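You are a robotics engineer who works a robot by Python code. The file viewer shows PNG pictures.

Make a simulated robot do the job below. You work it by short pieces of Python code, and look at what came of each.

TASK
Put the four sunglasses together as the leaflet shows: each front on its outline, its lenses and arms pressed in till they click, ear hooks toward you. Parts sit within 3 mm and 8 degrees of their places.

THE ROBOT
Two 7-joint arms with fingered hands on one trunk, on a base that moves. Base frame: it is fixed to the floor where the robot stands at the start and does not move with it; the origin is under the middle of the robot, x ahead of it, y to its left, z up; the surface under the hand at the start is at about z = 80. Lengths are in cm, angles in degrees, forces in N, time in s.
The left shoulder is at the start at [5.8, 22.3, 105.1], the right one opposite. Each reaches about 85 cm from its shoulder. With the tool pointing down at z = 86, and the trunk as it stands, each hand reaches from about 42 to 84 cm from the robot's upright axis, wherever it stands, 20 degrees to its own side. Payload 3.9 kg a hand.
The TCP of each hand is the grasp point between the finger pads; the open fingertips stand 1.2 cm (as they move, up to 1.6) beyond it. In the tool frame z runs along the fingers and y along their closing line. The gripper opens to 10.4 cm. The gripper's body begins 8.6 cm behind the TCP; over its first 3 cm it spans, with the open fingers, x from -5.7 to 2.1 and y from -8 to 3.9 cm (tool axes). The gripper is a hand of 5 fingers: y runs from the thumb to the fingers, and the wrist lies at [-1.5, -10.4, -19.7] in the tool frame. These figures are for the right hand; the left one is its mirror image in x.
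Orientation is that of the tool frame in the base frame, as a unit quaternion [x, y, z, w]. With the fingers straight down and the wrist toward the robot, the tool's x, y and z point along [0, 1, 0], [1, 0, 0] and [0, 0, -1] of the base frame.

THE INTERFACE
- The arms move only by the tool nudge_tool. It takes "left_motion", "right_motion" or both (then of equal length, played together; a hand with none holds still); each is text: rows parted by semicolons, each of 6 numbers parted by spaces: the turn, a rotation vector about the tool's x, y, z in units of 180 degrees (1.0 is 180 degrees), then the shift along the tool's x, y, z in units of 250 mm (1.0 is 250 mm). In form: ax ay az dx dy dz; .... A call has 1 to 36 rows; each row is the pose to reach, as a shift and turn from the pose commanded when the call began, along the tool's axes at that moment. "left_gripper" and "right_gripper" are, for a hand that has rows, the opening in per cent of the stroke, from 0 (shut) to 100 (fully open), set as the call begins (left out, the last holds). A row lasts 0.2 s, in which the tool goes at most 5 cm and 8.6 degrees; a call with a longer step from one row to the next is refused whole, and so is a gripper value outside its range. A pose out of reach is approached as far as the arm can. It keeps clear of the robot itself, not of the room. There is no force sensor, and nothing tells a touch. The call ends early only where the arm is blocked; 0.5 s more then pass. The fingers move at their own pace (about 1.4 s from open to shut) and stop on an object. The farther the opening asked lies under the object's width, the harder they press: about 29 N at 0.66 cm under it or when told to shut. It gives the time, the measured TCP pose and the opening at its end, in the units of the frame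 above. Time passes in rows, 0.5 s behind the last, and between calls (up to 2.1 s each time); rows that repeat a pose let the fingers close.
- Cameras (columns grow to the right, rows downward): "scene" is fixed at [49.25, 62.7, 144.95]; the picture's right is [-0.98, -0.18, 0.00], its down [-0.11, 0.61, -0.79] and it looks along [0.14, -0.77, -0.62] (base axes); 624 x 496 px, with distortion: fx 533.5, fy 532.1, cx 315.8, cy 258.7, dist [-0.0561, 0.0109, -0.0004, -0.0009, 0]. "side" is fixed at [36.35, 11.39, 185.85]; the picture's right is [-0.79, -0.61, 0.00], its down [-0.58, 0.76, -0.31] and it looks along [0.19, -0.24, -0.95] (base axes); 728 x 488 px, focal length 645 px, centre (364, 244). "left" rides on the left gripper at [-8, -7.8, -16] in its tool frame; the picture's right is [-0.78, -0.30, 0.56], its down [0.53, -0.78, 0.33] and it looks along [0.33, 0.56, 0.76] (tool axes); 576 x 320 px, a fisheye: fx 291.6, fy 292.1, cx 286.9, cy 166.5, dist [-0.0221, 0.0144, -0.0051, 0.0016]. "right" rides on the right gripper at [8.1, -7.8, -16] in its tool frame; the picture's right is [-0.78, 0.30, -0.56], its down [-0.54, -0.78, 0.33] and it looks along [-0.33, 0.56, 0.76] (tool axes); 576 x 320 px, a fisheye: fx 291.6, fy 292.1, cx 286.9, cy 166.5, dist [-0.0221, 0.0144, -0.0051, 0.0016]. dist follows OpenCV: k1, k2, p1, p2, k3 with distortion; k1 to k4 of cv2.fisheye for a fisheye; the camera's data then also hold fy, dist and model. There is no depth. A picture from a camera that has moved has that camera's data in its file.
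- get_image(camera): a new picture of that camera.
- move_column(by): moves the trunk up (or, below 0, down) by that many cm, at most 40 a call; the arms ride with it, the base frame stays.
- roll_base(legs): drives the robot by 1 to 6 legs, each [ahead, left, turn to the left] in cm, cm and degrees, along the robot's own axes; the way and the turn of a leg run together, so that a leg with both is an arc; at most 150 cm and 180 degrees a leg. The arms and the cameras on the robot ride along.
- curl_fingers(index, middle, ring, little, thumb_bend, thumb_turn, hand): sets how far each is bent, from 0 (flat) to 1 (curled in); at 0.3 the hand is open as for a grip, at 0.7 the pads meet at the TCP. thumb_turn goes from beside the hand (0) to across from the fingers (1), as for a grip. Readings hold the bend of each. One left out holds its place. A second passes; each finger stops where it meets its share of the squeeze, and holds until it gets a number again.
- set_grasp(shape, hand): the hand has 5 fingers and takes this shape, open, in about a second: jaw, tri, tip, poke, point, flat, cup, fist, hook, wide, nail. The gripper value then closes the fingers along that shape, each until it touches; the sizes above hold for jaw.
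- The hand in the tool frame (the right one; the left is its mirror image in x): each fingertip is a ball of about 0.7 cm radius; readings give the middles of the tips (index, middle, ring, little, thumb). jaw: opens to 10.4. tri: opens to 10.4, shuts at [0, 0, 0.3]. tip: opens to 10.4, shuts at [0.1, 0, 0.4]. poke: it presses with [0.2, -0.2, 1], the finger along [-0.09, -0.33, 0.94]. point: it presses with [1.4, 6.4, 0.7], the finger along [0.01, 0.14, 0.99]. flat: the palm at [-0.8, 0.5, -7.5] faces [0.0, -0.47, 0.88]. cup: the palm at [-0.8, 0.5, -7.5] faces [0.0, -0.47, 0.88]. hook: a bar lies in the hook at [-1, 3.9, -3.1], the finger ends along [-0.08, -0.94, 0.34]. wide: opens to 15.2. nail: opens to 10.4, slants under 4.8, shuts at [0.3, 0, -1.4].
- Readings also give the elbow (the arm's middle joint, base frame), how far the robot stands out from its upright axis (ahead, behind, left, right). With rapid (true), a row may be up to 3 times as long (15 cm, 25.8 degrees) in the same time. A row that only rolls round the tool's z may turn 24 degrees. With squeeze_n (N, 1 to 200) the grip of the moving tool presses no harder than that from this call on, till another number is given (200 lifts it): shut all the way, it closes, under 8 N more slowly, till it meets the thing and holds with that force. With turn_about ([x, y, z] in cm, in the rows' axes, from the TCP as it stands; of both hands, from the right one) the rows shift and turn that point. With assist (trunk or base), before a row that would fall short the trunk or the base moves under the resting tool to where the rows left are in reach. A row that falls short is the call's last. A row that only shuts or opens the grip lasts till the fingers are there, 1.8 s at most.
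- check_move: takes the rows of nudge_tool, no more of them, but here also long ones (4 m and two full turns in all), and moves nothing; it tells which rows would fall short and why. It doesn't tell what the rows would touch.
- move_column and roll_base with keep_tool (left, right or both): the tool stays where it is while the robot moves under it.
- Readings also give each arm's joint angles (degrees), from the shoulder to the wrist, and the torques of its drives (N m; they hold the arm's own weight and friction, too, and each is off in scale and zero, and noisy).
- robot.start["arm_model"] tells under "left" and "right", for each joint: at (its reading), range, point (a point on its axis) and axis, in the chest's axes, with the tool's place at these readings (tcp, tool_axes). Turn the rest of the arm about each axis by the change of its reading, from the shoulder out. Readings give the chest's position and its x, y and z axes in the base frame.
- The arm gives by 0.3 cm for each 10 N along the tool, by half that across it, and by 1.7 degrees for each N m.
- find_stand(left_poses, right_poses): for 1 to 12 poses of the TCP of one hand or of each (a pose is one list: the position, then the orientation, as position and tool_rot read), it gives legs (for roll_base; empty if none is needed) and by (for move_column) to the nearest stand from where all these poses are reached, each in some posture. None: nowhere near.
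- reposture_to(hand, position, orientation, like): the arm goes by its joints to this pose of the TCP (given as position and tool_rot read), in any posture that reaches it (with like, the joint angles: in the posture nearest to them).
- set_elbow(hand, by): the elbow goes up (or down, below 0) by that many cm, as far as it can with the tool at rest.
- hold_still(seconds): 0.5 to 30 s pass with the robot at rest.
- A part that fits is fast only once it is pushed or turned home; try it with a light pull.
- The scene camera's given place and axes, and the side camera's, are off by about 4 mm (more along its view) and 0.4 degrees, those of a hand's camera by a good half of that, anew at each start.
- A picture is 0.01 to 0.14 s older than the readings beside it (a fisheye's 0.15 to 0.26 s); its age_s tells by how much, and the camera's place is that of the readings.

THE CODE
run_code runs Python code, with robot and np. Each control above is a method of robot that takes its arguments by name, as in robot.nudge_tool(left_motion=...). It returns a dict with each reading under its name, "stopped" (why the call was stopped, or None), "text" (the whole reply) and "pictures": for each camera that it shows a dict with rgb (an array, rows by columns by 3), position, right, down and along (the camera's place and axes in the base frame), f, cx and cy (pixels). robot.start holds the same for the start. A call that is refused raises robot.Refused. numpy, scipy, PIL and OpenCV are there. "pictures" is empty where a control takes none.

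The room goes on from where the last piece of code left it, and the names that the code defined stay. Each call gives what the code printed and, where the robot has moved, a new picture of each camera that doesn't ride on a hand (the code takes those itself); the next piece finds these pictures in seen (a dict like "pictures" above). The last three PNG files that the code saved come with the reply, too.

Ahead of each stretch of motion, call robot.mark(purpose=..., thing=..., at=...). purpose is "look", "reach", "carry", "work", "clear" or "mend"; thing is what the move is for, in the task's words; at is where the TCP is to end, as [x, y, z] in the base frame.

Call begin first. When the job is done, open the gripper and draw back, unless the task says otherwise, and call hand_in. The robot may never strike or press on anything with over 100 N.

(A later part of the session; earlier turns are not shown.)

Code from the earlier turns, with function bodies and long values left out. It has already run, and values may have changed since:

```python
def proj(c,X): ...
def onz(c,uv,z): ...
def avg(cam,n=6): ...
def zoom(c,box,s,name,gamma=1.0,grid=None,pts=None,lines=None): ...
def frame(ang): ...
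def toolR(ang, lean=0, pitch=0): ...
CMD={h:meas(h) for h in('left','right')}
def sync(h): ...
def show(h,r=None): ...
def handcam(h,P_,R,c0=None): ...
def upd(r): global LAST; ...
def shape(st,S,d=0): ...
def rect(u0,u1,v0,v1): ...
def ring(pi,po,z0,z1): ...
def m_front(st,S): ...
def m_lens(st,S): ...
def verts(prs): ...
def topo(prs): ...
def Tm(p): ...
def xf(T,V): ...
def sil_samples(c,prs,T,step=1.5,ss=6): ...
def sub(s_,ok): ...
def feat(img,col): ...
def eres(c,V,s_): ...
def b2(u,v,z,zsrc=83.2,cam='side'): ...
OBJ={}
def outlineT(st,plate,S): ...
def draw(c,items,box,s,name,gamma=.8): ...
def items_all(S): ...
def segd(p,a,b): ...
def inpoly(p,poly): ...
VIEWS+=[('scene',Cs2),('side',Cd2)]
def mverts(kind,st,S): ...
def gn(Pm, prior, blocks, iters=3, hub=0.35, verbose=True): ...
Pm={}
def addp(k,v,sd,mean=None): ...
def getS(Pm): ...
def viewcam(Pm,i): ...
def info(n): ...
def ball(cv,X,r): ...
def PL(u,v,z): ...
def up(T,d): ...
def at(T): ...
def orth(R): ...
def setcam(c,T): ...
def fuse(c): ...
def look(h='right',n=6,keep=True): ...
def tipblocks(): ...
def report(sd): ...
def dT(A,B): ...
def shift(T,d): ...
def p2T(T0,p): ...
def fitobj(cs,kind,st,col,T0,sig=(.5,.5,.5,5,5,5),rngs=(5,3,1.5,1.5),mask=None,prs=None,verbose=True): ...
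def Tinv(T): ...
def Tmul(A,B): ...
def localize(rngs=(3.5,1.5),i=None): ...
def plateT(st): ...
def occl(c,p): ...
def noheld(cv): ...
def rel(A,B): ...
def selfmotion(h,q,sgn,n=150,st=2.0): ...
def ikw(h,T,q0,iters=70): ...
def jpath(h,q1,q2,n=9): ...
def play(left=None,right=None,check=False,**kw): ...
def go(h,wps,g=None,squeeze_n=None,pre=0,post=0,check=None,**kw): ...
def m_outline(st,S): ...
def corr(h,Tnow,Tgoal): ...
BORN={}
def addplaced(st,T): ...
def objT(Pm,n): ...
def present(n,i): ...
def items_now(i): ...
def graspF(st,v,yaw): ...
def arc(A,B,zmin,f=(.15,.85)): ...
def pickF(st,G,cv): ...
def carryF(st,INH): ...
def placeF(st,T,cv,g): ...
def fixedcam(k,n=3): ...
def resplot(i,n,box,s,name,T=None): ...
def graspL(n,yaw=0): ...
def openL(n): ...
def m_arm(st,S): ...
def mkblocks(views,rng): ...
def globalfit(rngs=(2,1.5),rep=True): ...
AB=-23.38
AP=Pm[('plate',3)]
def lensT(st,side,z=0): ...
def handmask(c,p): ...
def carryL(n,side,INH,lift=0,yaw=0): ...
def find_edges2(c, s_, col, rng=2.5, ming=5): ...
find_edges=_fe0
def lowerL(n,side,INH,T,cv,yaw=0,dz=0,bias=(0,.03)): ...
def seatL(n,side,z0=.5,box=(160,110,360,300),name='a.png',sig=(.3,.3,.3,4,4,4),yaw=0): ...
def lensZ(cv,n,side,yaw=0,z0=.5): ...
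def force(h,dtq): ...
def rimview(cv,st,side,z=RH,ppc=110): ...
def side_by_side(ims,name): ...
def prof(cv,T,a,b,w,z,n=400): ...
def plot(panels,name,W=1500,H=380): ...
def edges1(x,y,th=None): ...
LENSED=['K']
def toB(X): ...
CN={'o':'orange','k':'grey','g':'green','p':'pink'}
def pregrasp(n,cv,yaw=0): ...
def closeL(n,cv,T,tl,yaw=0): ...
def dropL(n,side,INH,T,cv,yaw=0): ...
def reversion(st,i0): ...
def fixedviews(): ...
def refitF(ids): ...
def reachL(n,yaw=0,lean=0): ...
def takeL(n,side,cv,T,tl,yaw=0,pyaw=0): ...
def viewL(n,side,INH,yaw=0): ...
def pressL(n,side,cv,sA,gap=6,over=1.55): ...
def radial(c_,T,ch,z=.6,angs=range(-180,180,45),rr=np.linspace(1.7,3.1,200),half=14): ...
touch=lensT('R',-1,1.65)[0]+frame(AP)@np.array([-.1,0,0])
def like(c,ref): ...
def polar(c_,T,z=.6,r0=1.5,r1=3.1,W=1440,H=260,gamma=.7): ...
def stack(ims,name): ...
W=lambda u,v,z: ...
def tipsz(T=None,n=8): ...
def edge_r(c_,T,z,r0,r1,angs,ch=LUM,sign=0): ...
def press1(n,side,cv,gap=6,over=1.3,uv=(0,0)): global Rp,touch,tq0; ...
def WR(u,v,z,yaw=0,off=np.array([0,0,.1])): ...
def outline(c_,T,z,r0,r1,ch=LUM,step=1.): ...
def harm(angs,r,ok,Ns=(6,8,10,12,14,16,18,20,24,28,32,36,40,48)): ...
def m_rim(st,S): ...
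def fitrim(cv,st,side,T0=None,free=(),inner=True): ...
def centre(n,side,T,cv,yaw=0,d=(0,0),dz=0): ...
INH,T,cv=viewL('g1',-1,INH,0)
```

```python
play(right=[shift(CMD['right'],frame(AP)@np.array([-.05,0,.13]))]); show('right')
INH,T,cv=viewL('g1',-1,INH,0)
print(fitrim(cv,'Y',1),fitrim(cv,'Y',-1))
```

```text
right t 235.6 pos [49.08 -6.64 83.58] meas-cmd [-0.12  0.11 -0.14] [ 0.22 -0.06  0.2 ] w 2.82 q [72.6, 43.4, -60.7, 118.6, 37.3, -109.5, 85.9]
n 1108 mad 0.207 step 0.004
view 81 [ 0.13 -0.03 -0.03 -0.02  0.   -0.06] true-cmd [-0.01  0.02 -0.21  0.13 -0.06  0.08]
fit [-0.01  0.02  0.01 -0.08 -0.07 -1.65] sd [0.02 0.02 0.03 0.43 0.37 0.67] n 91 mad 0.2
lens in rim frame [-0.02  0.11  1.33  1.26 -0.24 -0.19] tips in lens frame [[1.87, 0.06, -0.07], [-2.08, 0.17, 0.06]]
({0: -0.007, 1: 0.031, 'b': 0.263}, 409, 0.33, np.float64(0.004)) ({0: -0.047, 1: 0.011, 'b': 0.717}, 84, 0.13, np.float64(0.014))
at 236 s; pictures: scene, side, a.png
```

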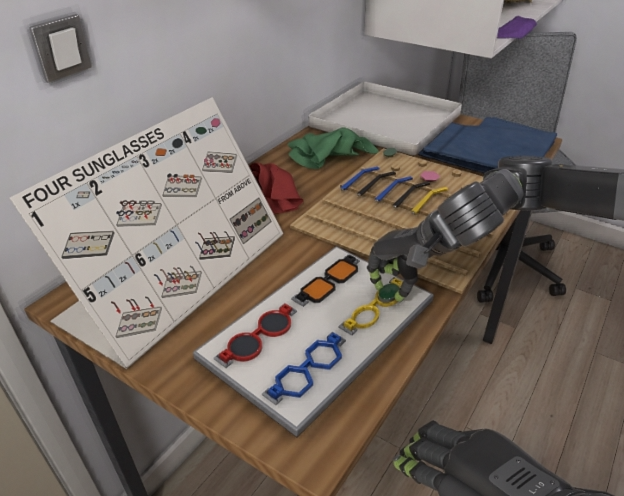

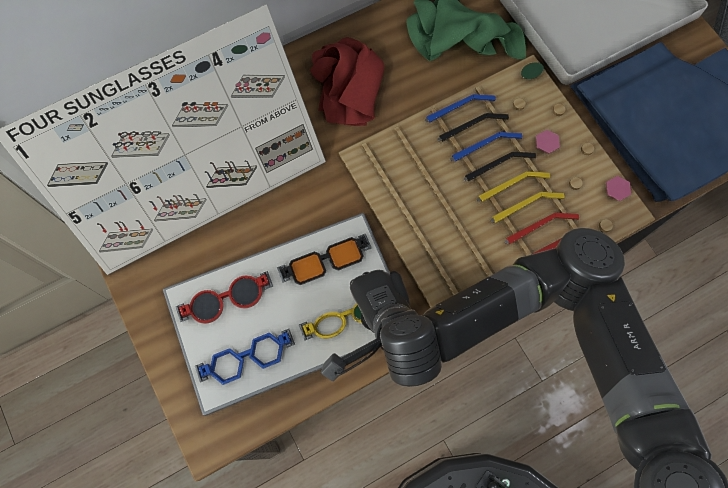

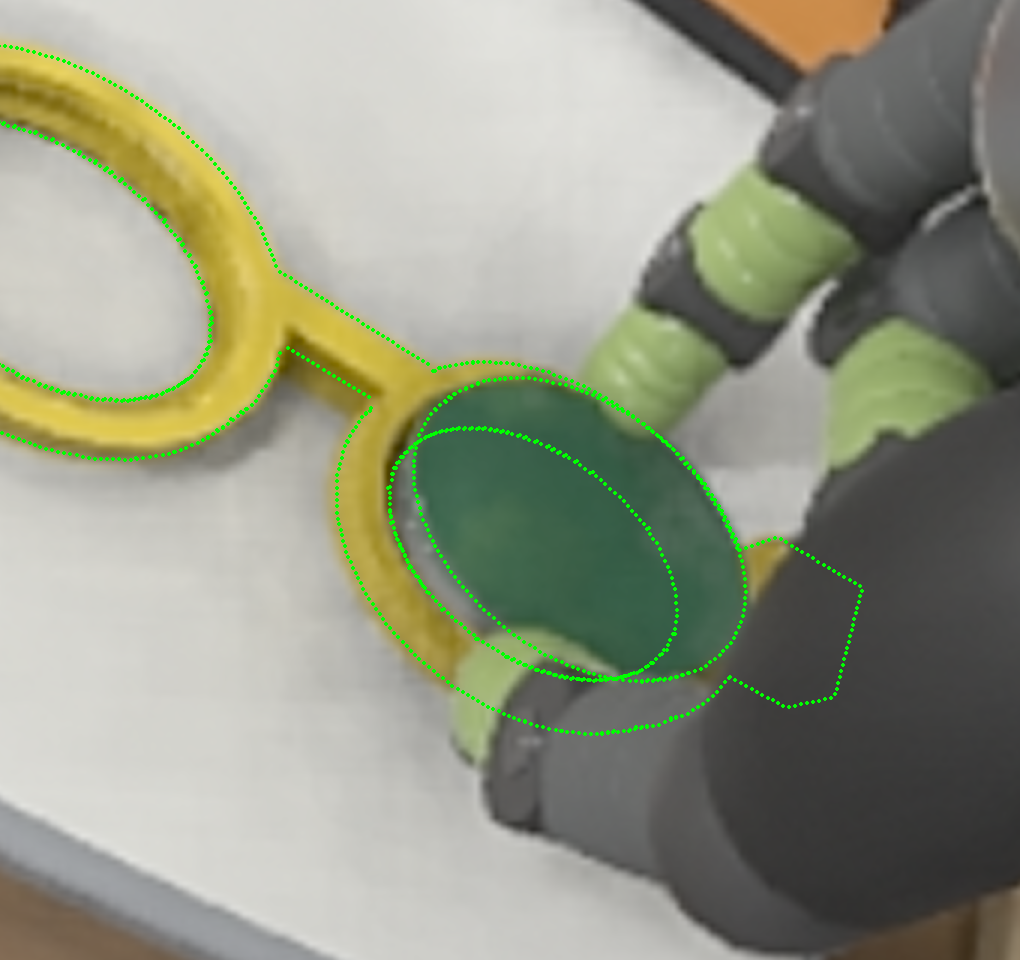

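```python
play(right=[shift(CMD['right'],frame(AP)@np.array([0,-.09,0]))]*2); show('right')
INH,T,cv=viewL('g1',-1,INH,0)
print(fitrim(cv,'Y',1),fitrim(cv,'Y',-1))
```

```text
right t 236.2 pos [49.21 -6.86 83.71] meas-cmd [ 0.06 -0.04 -0.01] [ 0.22 -0.06  0.2 ] w 2.82 q [72.7, 43.5, -60.5, 118.6, 37.4, -109.5, 85.8]
n 1131 mad 0.232 step 0.005
view 82 [-0.03  0.11 -0.05  0.06  0.13  0.05] true-cmd [-0.05  0.07 -0.11  0.23  0.07  0.23]
fit [-0.    0.   -0.    0.13 -0.1   0.26] sd [0.02 0.02 0.03 0.43 0.37 0.72] n 89 mad 0.18
lens in rim frame [-0.08  0.06  1.43  1.42 -0.17  0.22] tips in lens frame [[1.87, 0.05, -0.07], [-2.08, 0.17, 0.07]]
({0: -0.019, 1: 0.033, 'b': 0.134}, 405, 0.2, np.float64(0.003)) ({0: -0.076, 1: 0.008, 'b': 0.446}, 94, 0.12, np.float64(0.011))
at 236 s; pictures: scene, side, a.png
```

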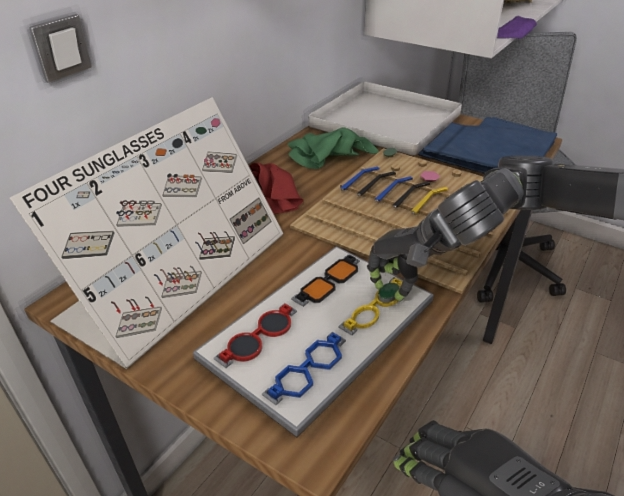

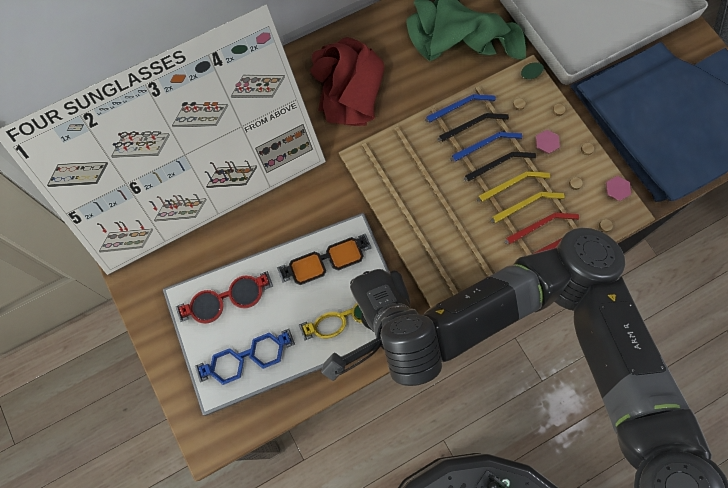

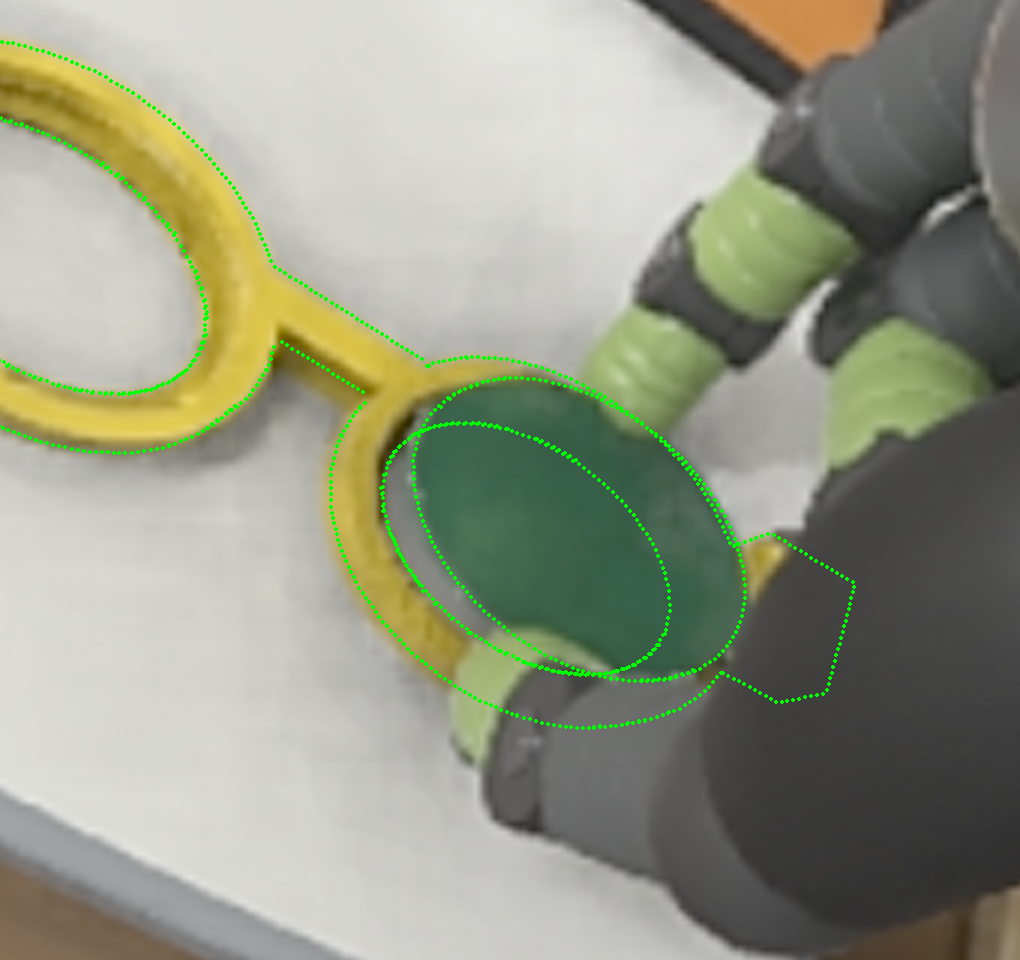

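```python
def let(n,side):
    st=OBJ[n]['st']
    play(right=[CMD['right']]*2,rg=openL(n)); show('right')
    c=look(n=12); c['lensed']=list(set(LENSED+[st])); cv=localize(); sA=fixedcam('scene',10); lA=avg('left',10)
    side_by_side([rimview(cv,st,side),rimview(sA,st,side)],'b.png')
    return cv,sA,lA
cvA,sA,lA=let('g1',-1)
p=proj(lA,lensT('Y',-1)[0]); zoom(lA,(p[0]-50,p[1]-30,p[0]+30,p[1]+35),11,'c.png',.7)
```

```text
right t 237.9 pos [49.21 -6.87 83.71] meas-cmd [ 0.06 -0.05 -0.01] [ 0.22 -0.06  0.2 ] w 4.07 q [72.7, 43.5, -60.5, 118.6, 37.4, -109.5, 85.8]
n 972 mad 0.227 step 0.008
view 83 [-0.02  0.06  0.02  0.04  0.07  0.02] true-cmd [-0.04  0.02 -0.04  0.21  0.01  0.21]
at 238 s; pictures: scene, side, b.png, c.png
```

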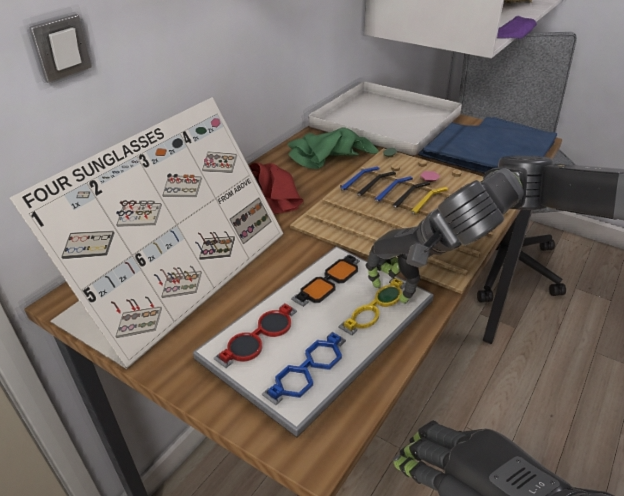

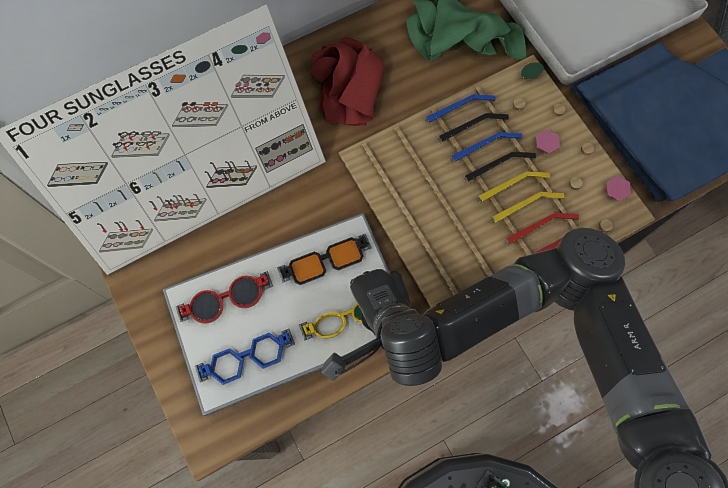

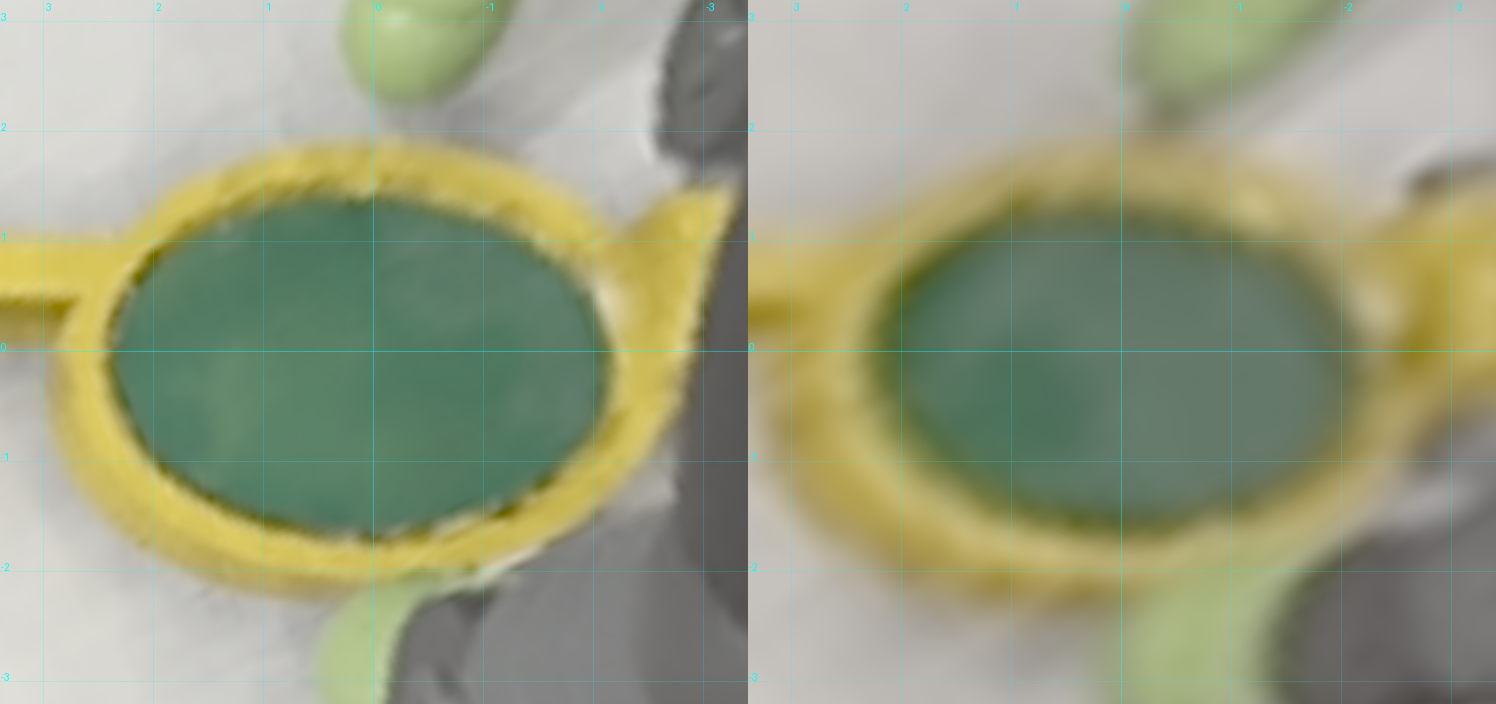

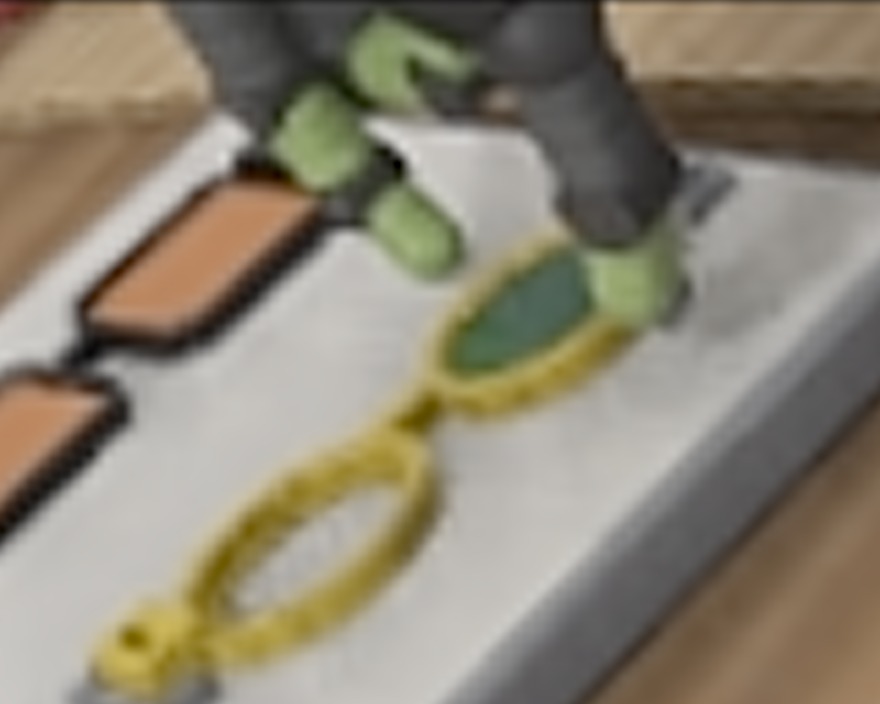

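```python
cvP=press1('g1',-1,cvA,gap=5,over=1.2,uv=(0.02,.05))
side_by_side([rimview(cvA,'Y',-1),rimview(cvP,'Y',-1)],'b.png')
```

```text
right t 241.6 pos [49.33 -6.82 83.51] meas-cmd [-0.08  0.12  1.15] [ 0.56 -0.66  0.21] w 0.56 q [71.9, 43.8, -60.3, 118.2, 36.5, -108.2, 85.6]
force [-0.9  1.4 20.3]
n 944 mad 0.229 step 0.005
view 84 [-0.01 -0.03 -0.05 -0.05  0.06 -0.01] true-cmd [-0.09  0.06  1.09  0.47 -0.64  0.2 ]
tips [[0.98, 0.21, 1.24], [-0.62, -0.82, 6.2], [-0.87, -2.43, 7.08], [-1.01, -3.69, 7.74], [-0.96, -0.02, 1.33]] read [1.29 1.38]
at 242 s; pictures: scene, side, b.png
```

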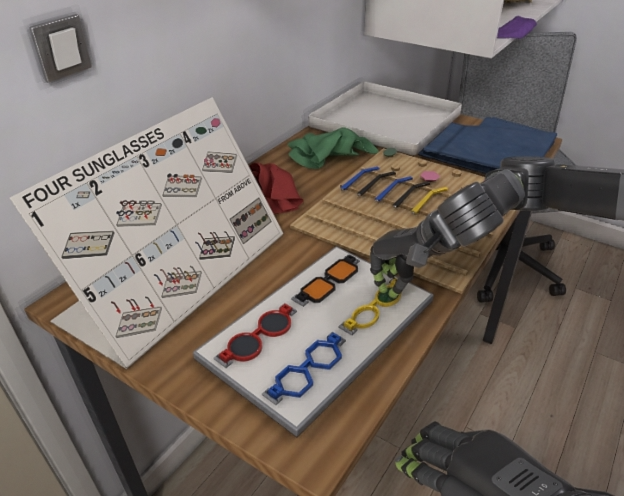

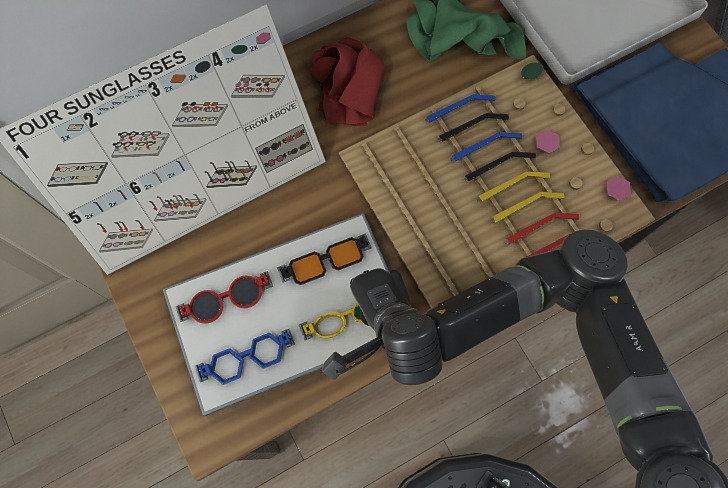

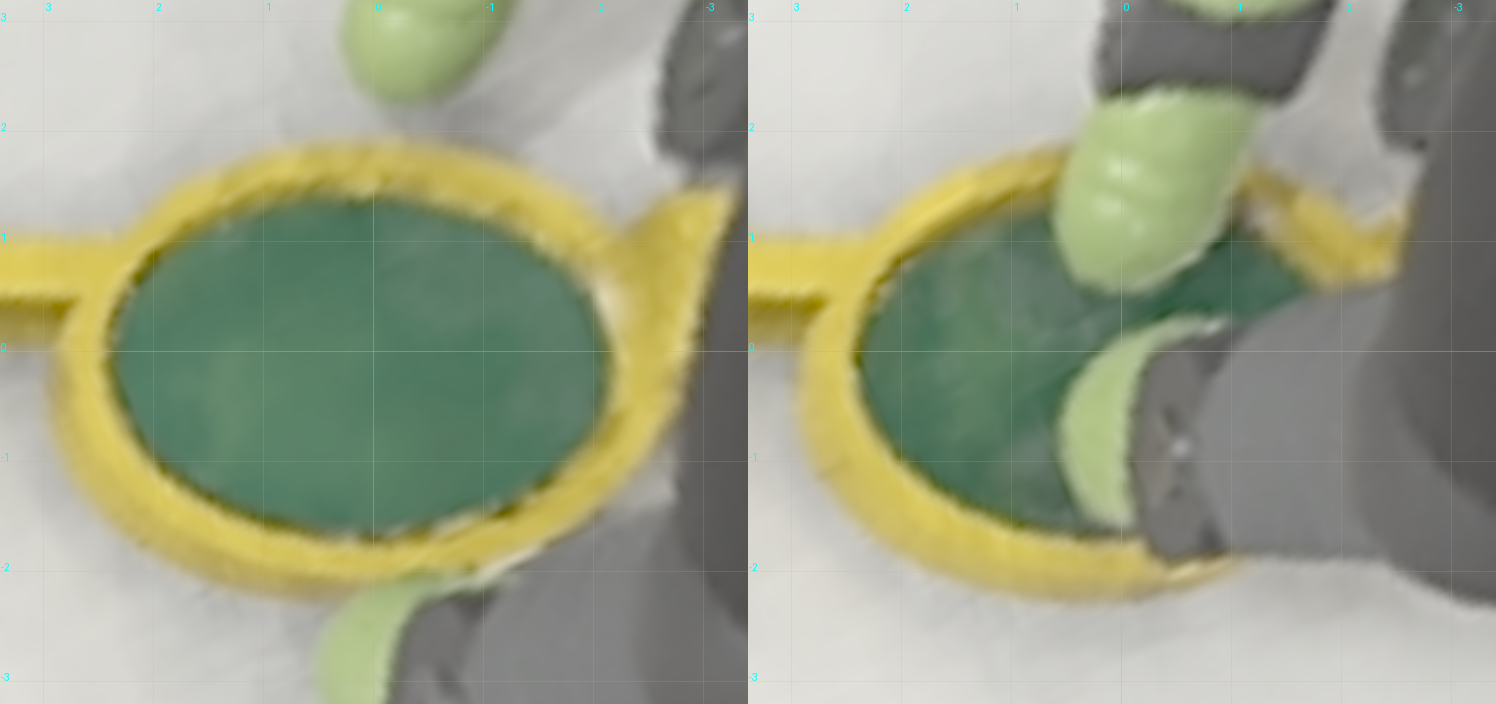

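```python
def after(n,side,cvA,sA,lA,dv=-1.2):
    st=OBJ[n]['st']; T=lensT(st,side); Rq=CMD['right'][1]
    E=(touch+frame(AP)@np.array([0,dv,3.5]),Rq)
    robot.mark(purpose='clear',thing=CN[n[0]]+' lens',at=at(E))
    go('right',[(touch+[0,0,1.2],Rq),E],vmax=1.8,acc=.7,rnd=.8)
    reversion(st,len(VIEWS))
    c=look(n=12); c['lensed']=list(LENSED); cv2_=localize(); sB=fixedcam('scene',10); lB=avg('left',10)
    x=np.linspace(-3.2,3.2,800); ch={'B':np.array([1.,0,0]),'Y':np.array([1.,0,0])}[st]
    pan=[(x,[prof(c_,T,(-3.2,.3),(3.2,.3),.3,.6,800)@ch for c_ in(sA,sB)]),(x,[prof(c_,T,(2.26,-2.26),(-2.26,2.26),.3,.6,800)@ch for c_ in(sA,sB)]),(x,[prof(c_,T,(-3.2,.5),(3.2,.5),.3,.6,800)@ch for c_ in(lA,lB)]),(x,[prof(c_,T,(-3.2,.8),(3.2,.8),.2,.6,800)@ch for c_ in(cvA,cv2_)])]
    plot(pan,'a.png',H=220)
    for x_,ys in pan: print([edges1(x_,y).tolist() for y in ys])
    side_by_side([rimview(cv2_,st,side),rimview(sB,st,side)],'b.png')
    p=proj(lA,T[0]); side_by_side([zoom(c_,(p[0]-32,p[1]-25,p[0]+32,p[1]+25),11,None,.7) for c_ in(lA,lB)],'c.png')
    return cv2_,sB,lB
cvB,sB,lB=after('g1',-1,cvA,sA,lA)
```

```text
right t 243.3 pos [48.86 -8.05 86.98] meas-cmd [ 0.06 -0.08 -0.08] [-0.09  0.03  0.1 ] w 0.45 q [81.9, 47.2, -65.4, 119.3, 45.3, -108.8, 87.4]
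n 988 mad 0.272 step 0.004
view 85 [ 0.06 -0.05 -0.1   0.02  0.04  0.08] true-cmd [ 0.1  -0.16 -0.23 -0.15  0.06  0.2 ]
[[-2.071, -1.694, 1.39], [-2.431, -2.095, -1.678, 1.502]]
[[-1.59, 1.966, 2.383, 3.008], [-1.502, 1.966, 2.375, 3.0]]
[[-2.832, -1.958, -1.254, 1.51, 1.998], [-2.816, -2.007, -1.278, 1.534]]
[[-1.99, -1.654, 1.358, 1.534], [-1.982, -1.662, 1.342, 1.534]]
at 243 s; pictures: scene, side, a.png, b.png, c.png
```

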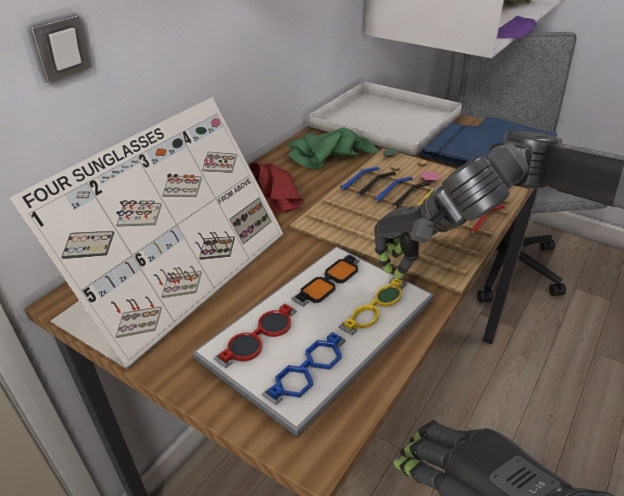

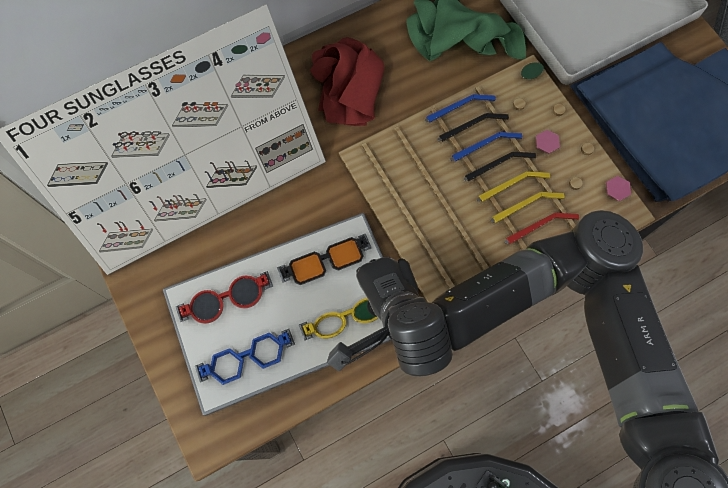

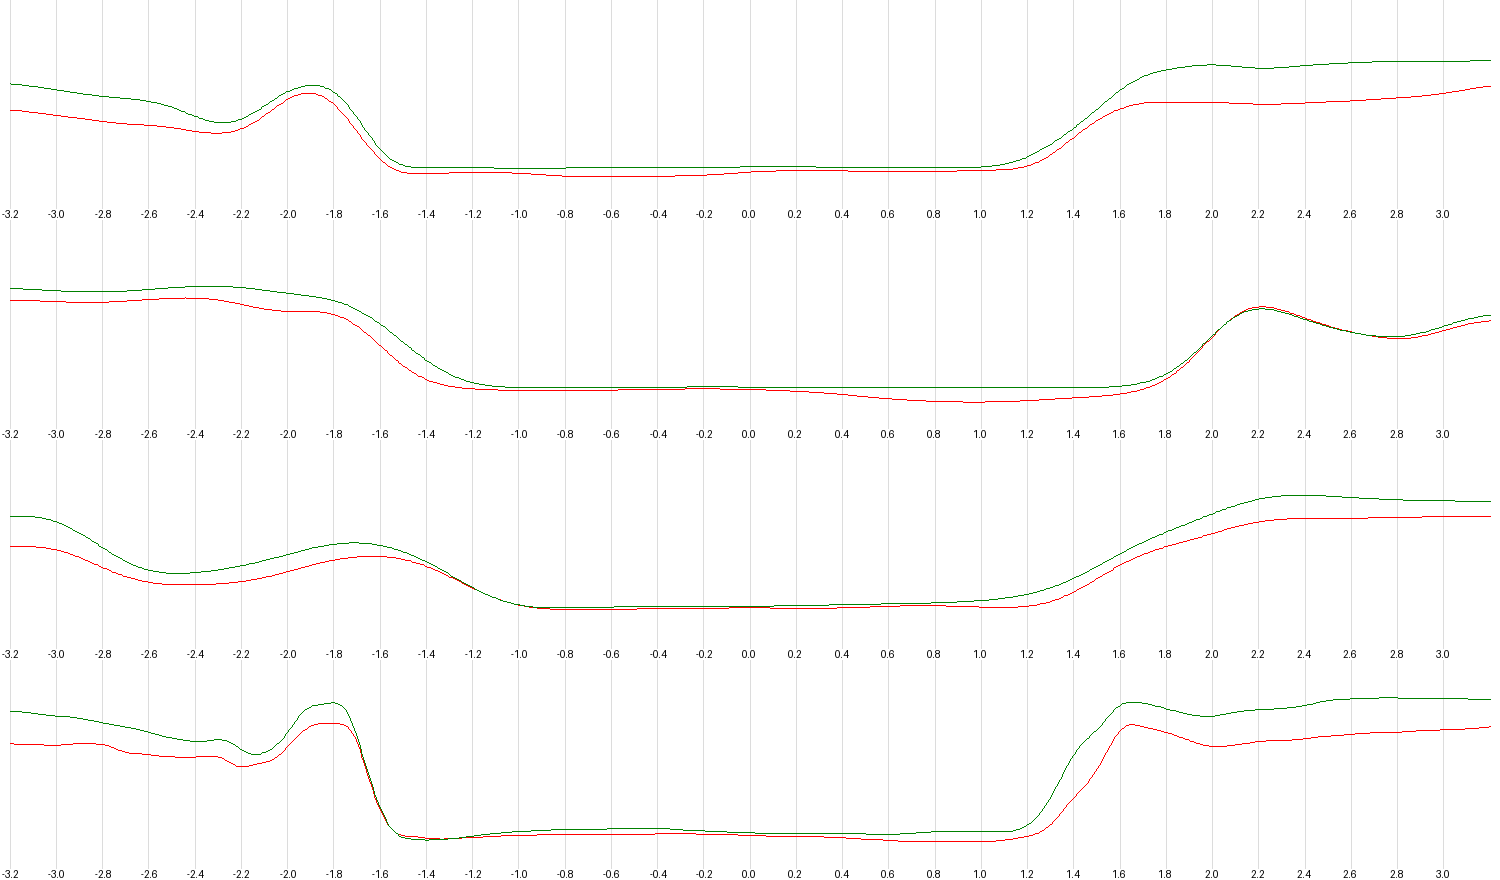

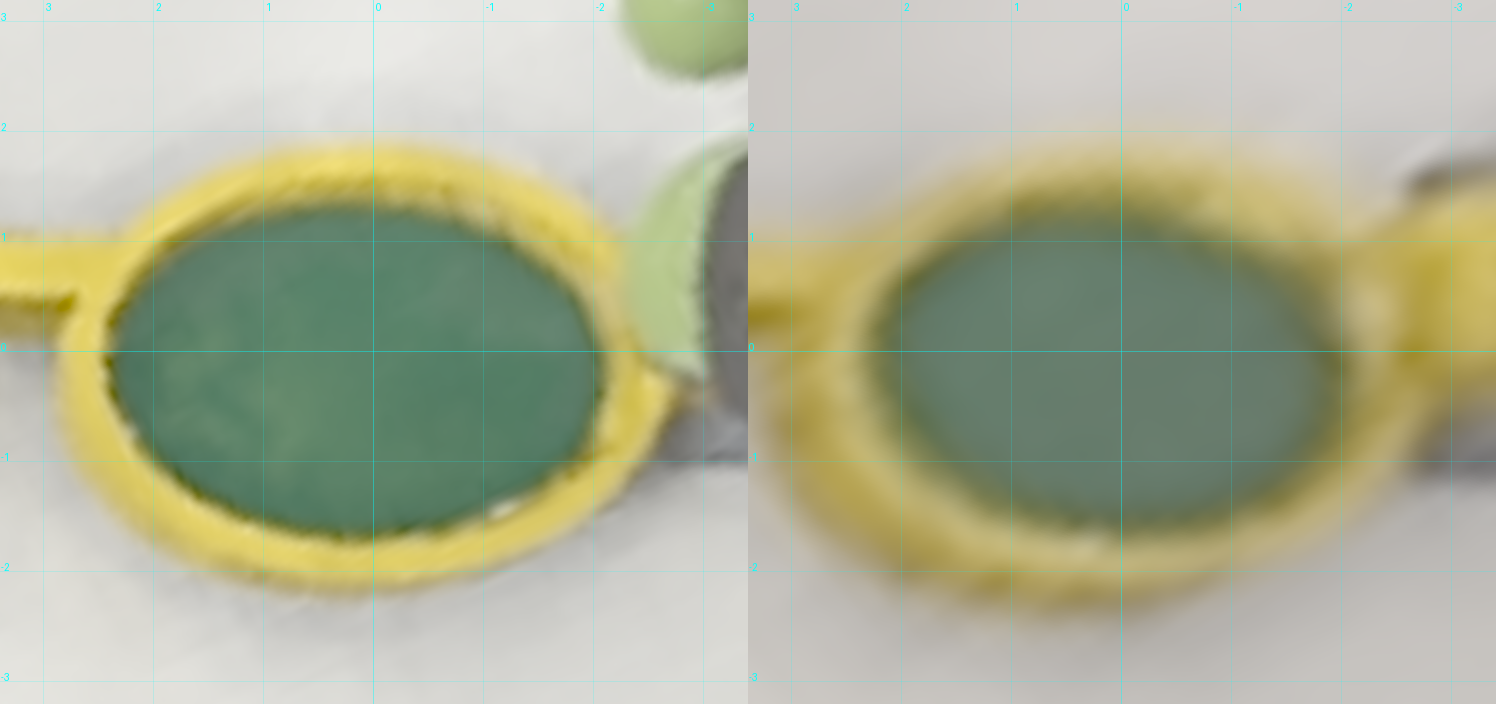

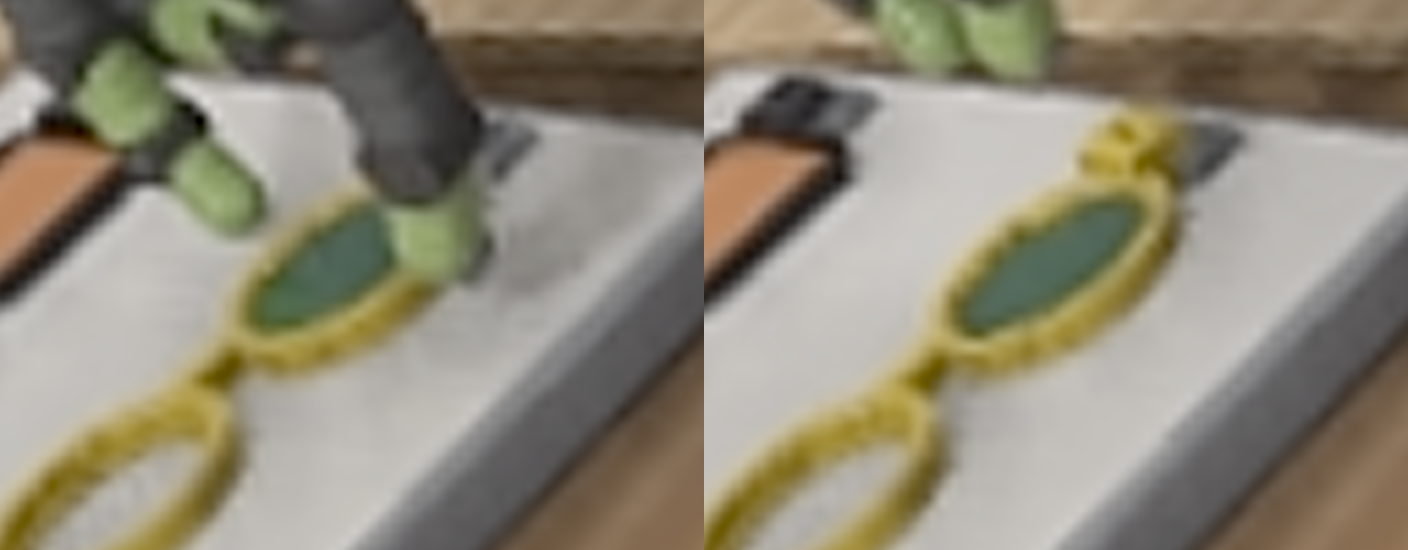

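```python
def reach1(n,yaw=0,lean=0):
    G=graspL(n,yaw)
    if lean:
        R=toolR(AB+yaw,lean,.8); G=(G[0]+G[1]@np.array([0,0,.33])-R@np.array([0,0,.33]),R)
    robot.mark(purpose='reach',thing=CN[n[0]]+' lens',at=at(G))
    go('right',arc(CMD['right'],up(G,2.0),87.5),g=openL(n),acc=.9,rnd=4)
    c=look(); c['lensed']=list(LENSED); cv=localize(); fixedviews(); refitF([i for i in range(max(BORN['F'+s_] for s_ in'RKBY'),len(VIEWS))])
    return G,cv
def reach2(n,G,cv,yaw=0):
    G1=corr('right',cv['pose'],G); G1=up(G1,-.1)
    go('right',[up(G1,.8),G1],vmax=.8,acc=.4,rnd=.3)
    c=look(); c['lensed']=list(LENSED); cv=localize()
    T,tl=pregrasp(n,cv,yaw); tp=xf(cv['pose'],cv['tips'])
    zoom(cv,(200,140,360,290),7,'a.png',.8,pts=np.r_[ball(cv,tp[0],.7),ball(cv,tp[4],.7),sil_samples(cv,m_lens(OBJ[n]['st'],getS(Pm)),T)['p']])
    return cv,T,tl
G,cv=reach1('g2',0,14)
s_=fixedcam('scene',6); p=proj(s_,G[0]); zoom(s_,(p[0]-45,p[1]-60,p[0]+65,p[1]+25),10,'a.png',.8)
zoom(cv,(120,60,460,320),3.5,'b.png',.8)
```

```text
right t 248.4 pos [ 52.66 -61.36  84.1 ] meas-cmd [ 0.12 -0.1  -0.08] [ 0.09  0.15 -0.42] w 4.07 q [85.3, 62.7, -57.2, 31.8, 63.9, -55.2, -13.4]
n 798 mad 0.226 step 0.001
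view 86 [-0.04 -0.02 -0.08 -0.04 -0.24 -0.09] true-cmd [ 0.02 -0.12 -0.16 -0.02 -0.11 -0.36]
fronts {'R': [0.02, -0.05, -0.1], 'K': [-0.06, -0.05, -0.04], 'B': [0.03, -0.05, -0.01], 'Y': [-0.02, 0.0, -0.5]}
at 248 s; pictures: scene, side, a.png, b.png
```

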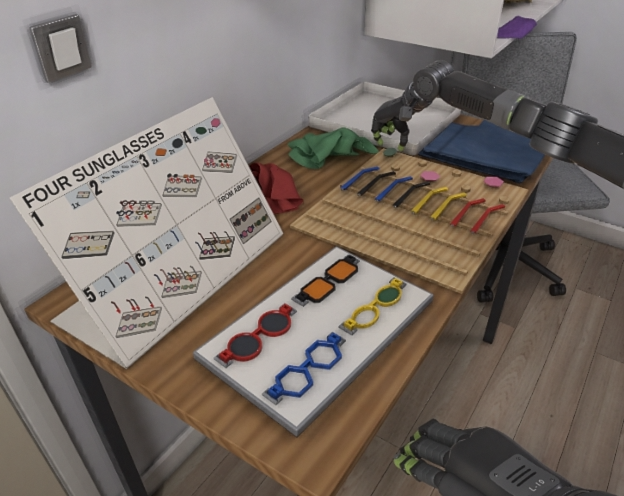

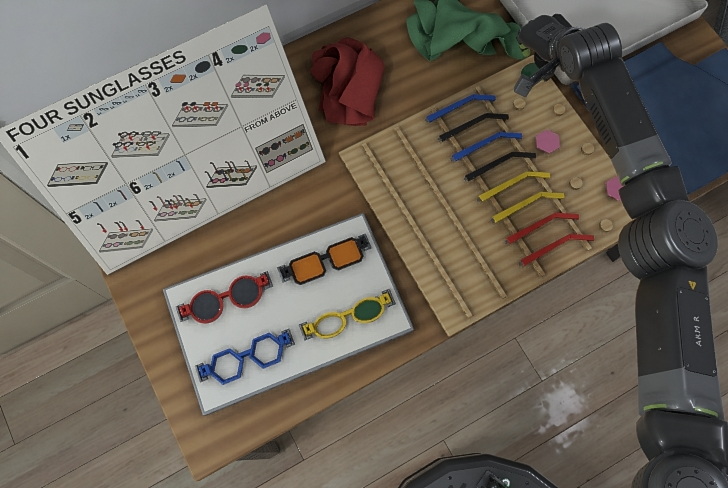

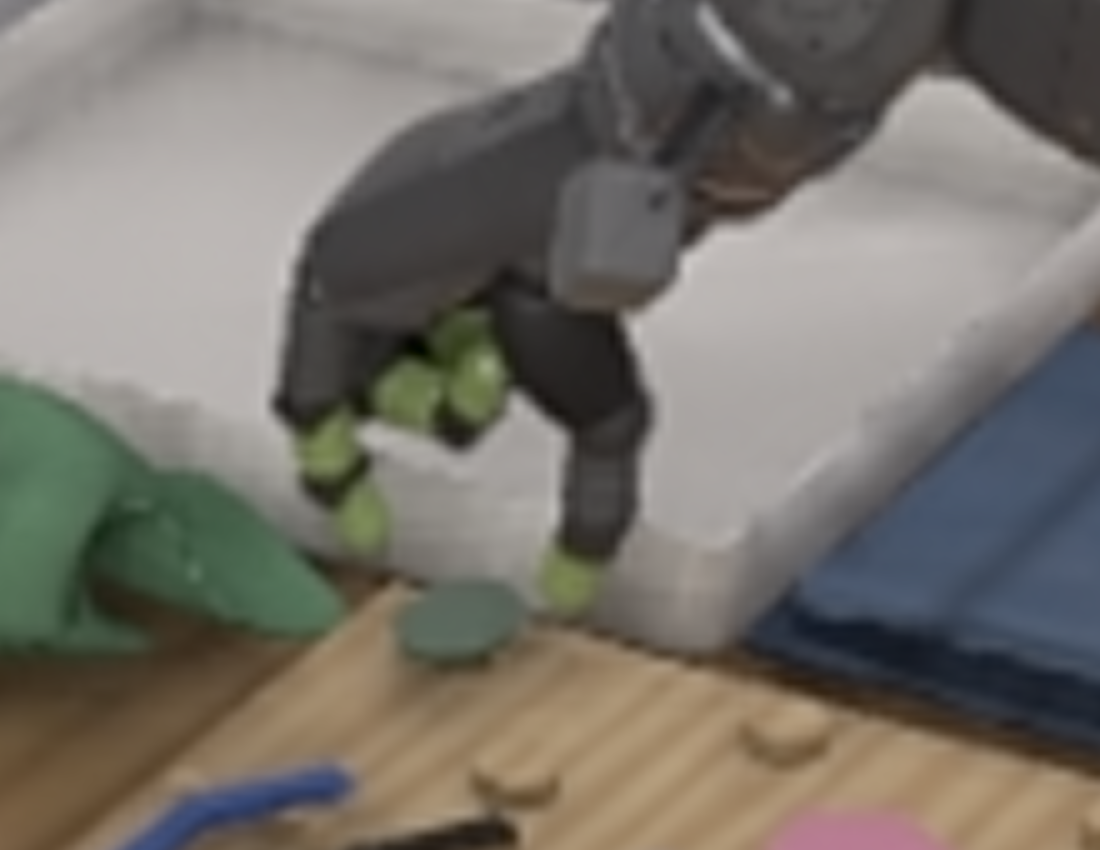

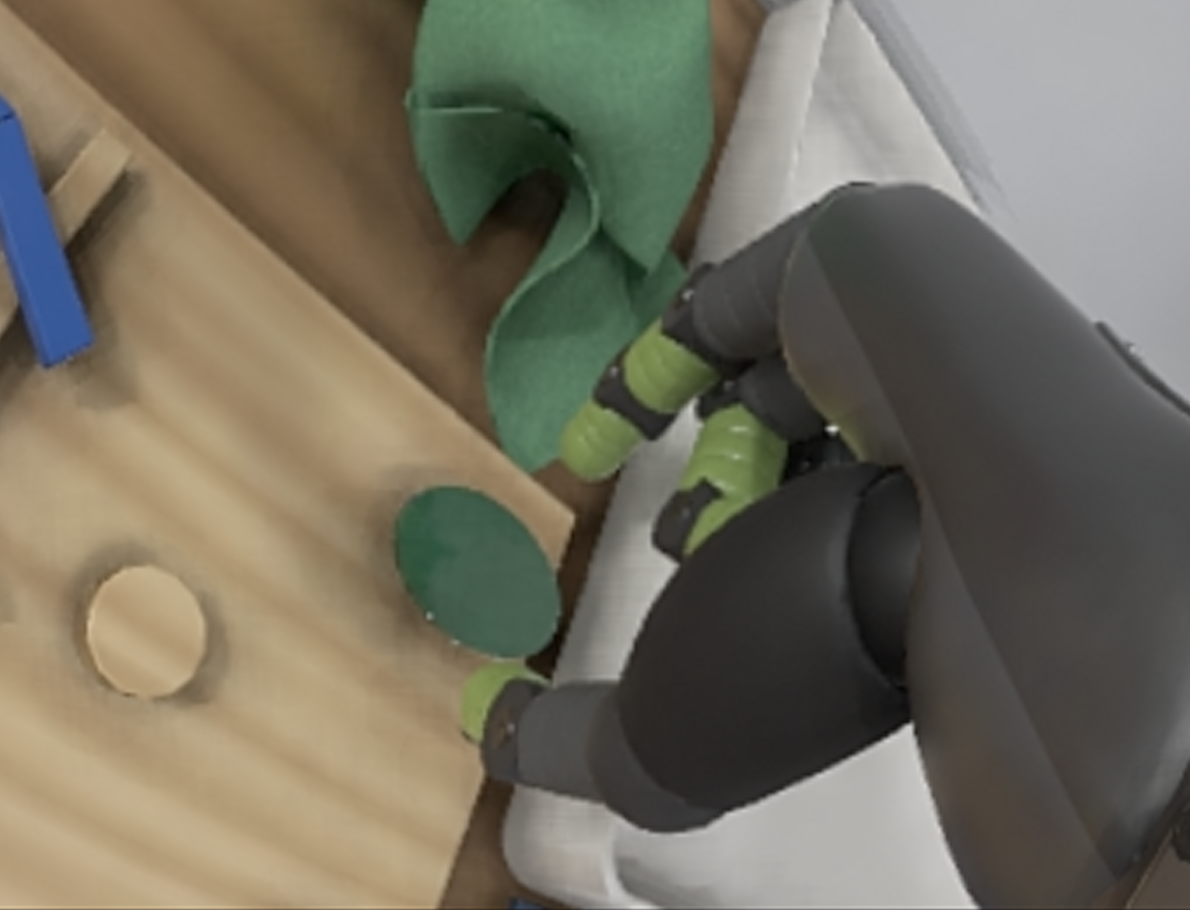

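```python
cv,T,tl=reach2('g2',G,cv)
```

```text
right t 249.8 pos [ 52.7  -61.11  82.2 ] meas-cmd [ 0.18  0.03 -0.04] [ 0.02  0.2  -0.22] w 4.07 q [82.4, 62.7, -56.6, 32.1, 65.0, -53.3, -13.3]
n 835 mad 0.226 step 0.003
view 89 [-0.06  0.04 -0.1  -0.03 -0.23 -0.09] true-cmd [ 0.06  0.03 -0.07 -0.02 -0.11 -0.22]
fit [ 0.01  0.03 -0.    0.03  0.    0.17] sd [0.01 0.01 0.01 0.1  0.1  0.45] n 129 mad 0.22
tips from lens [[2.86, 0.14, -0.13], [-2.81, 0.11, -0.12]]
at 250 s; pictures: scene, side, a.png
```

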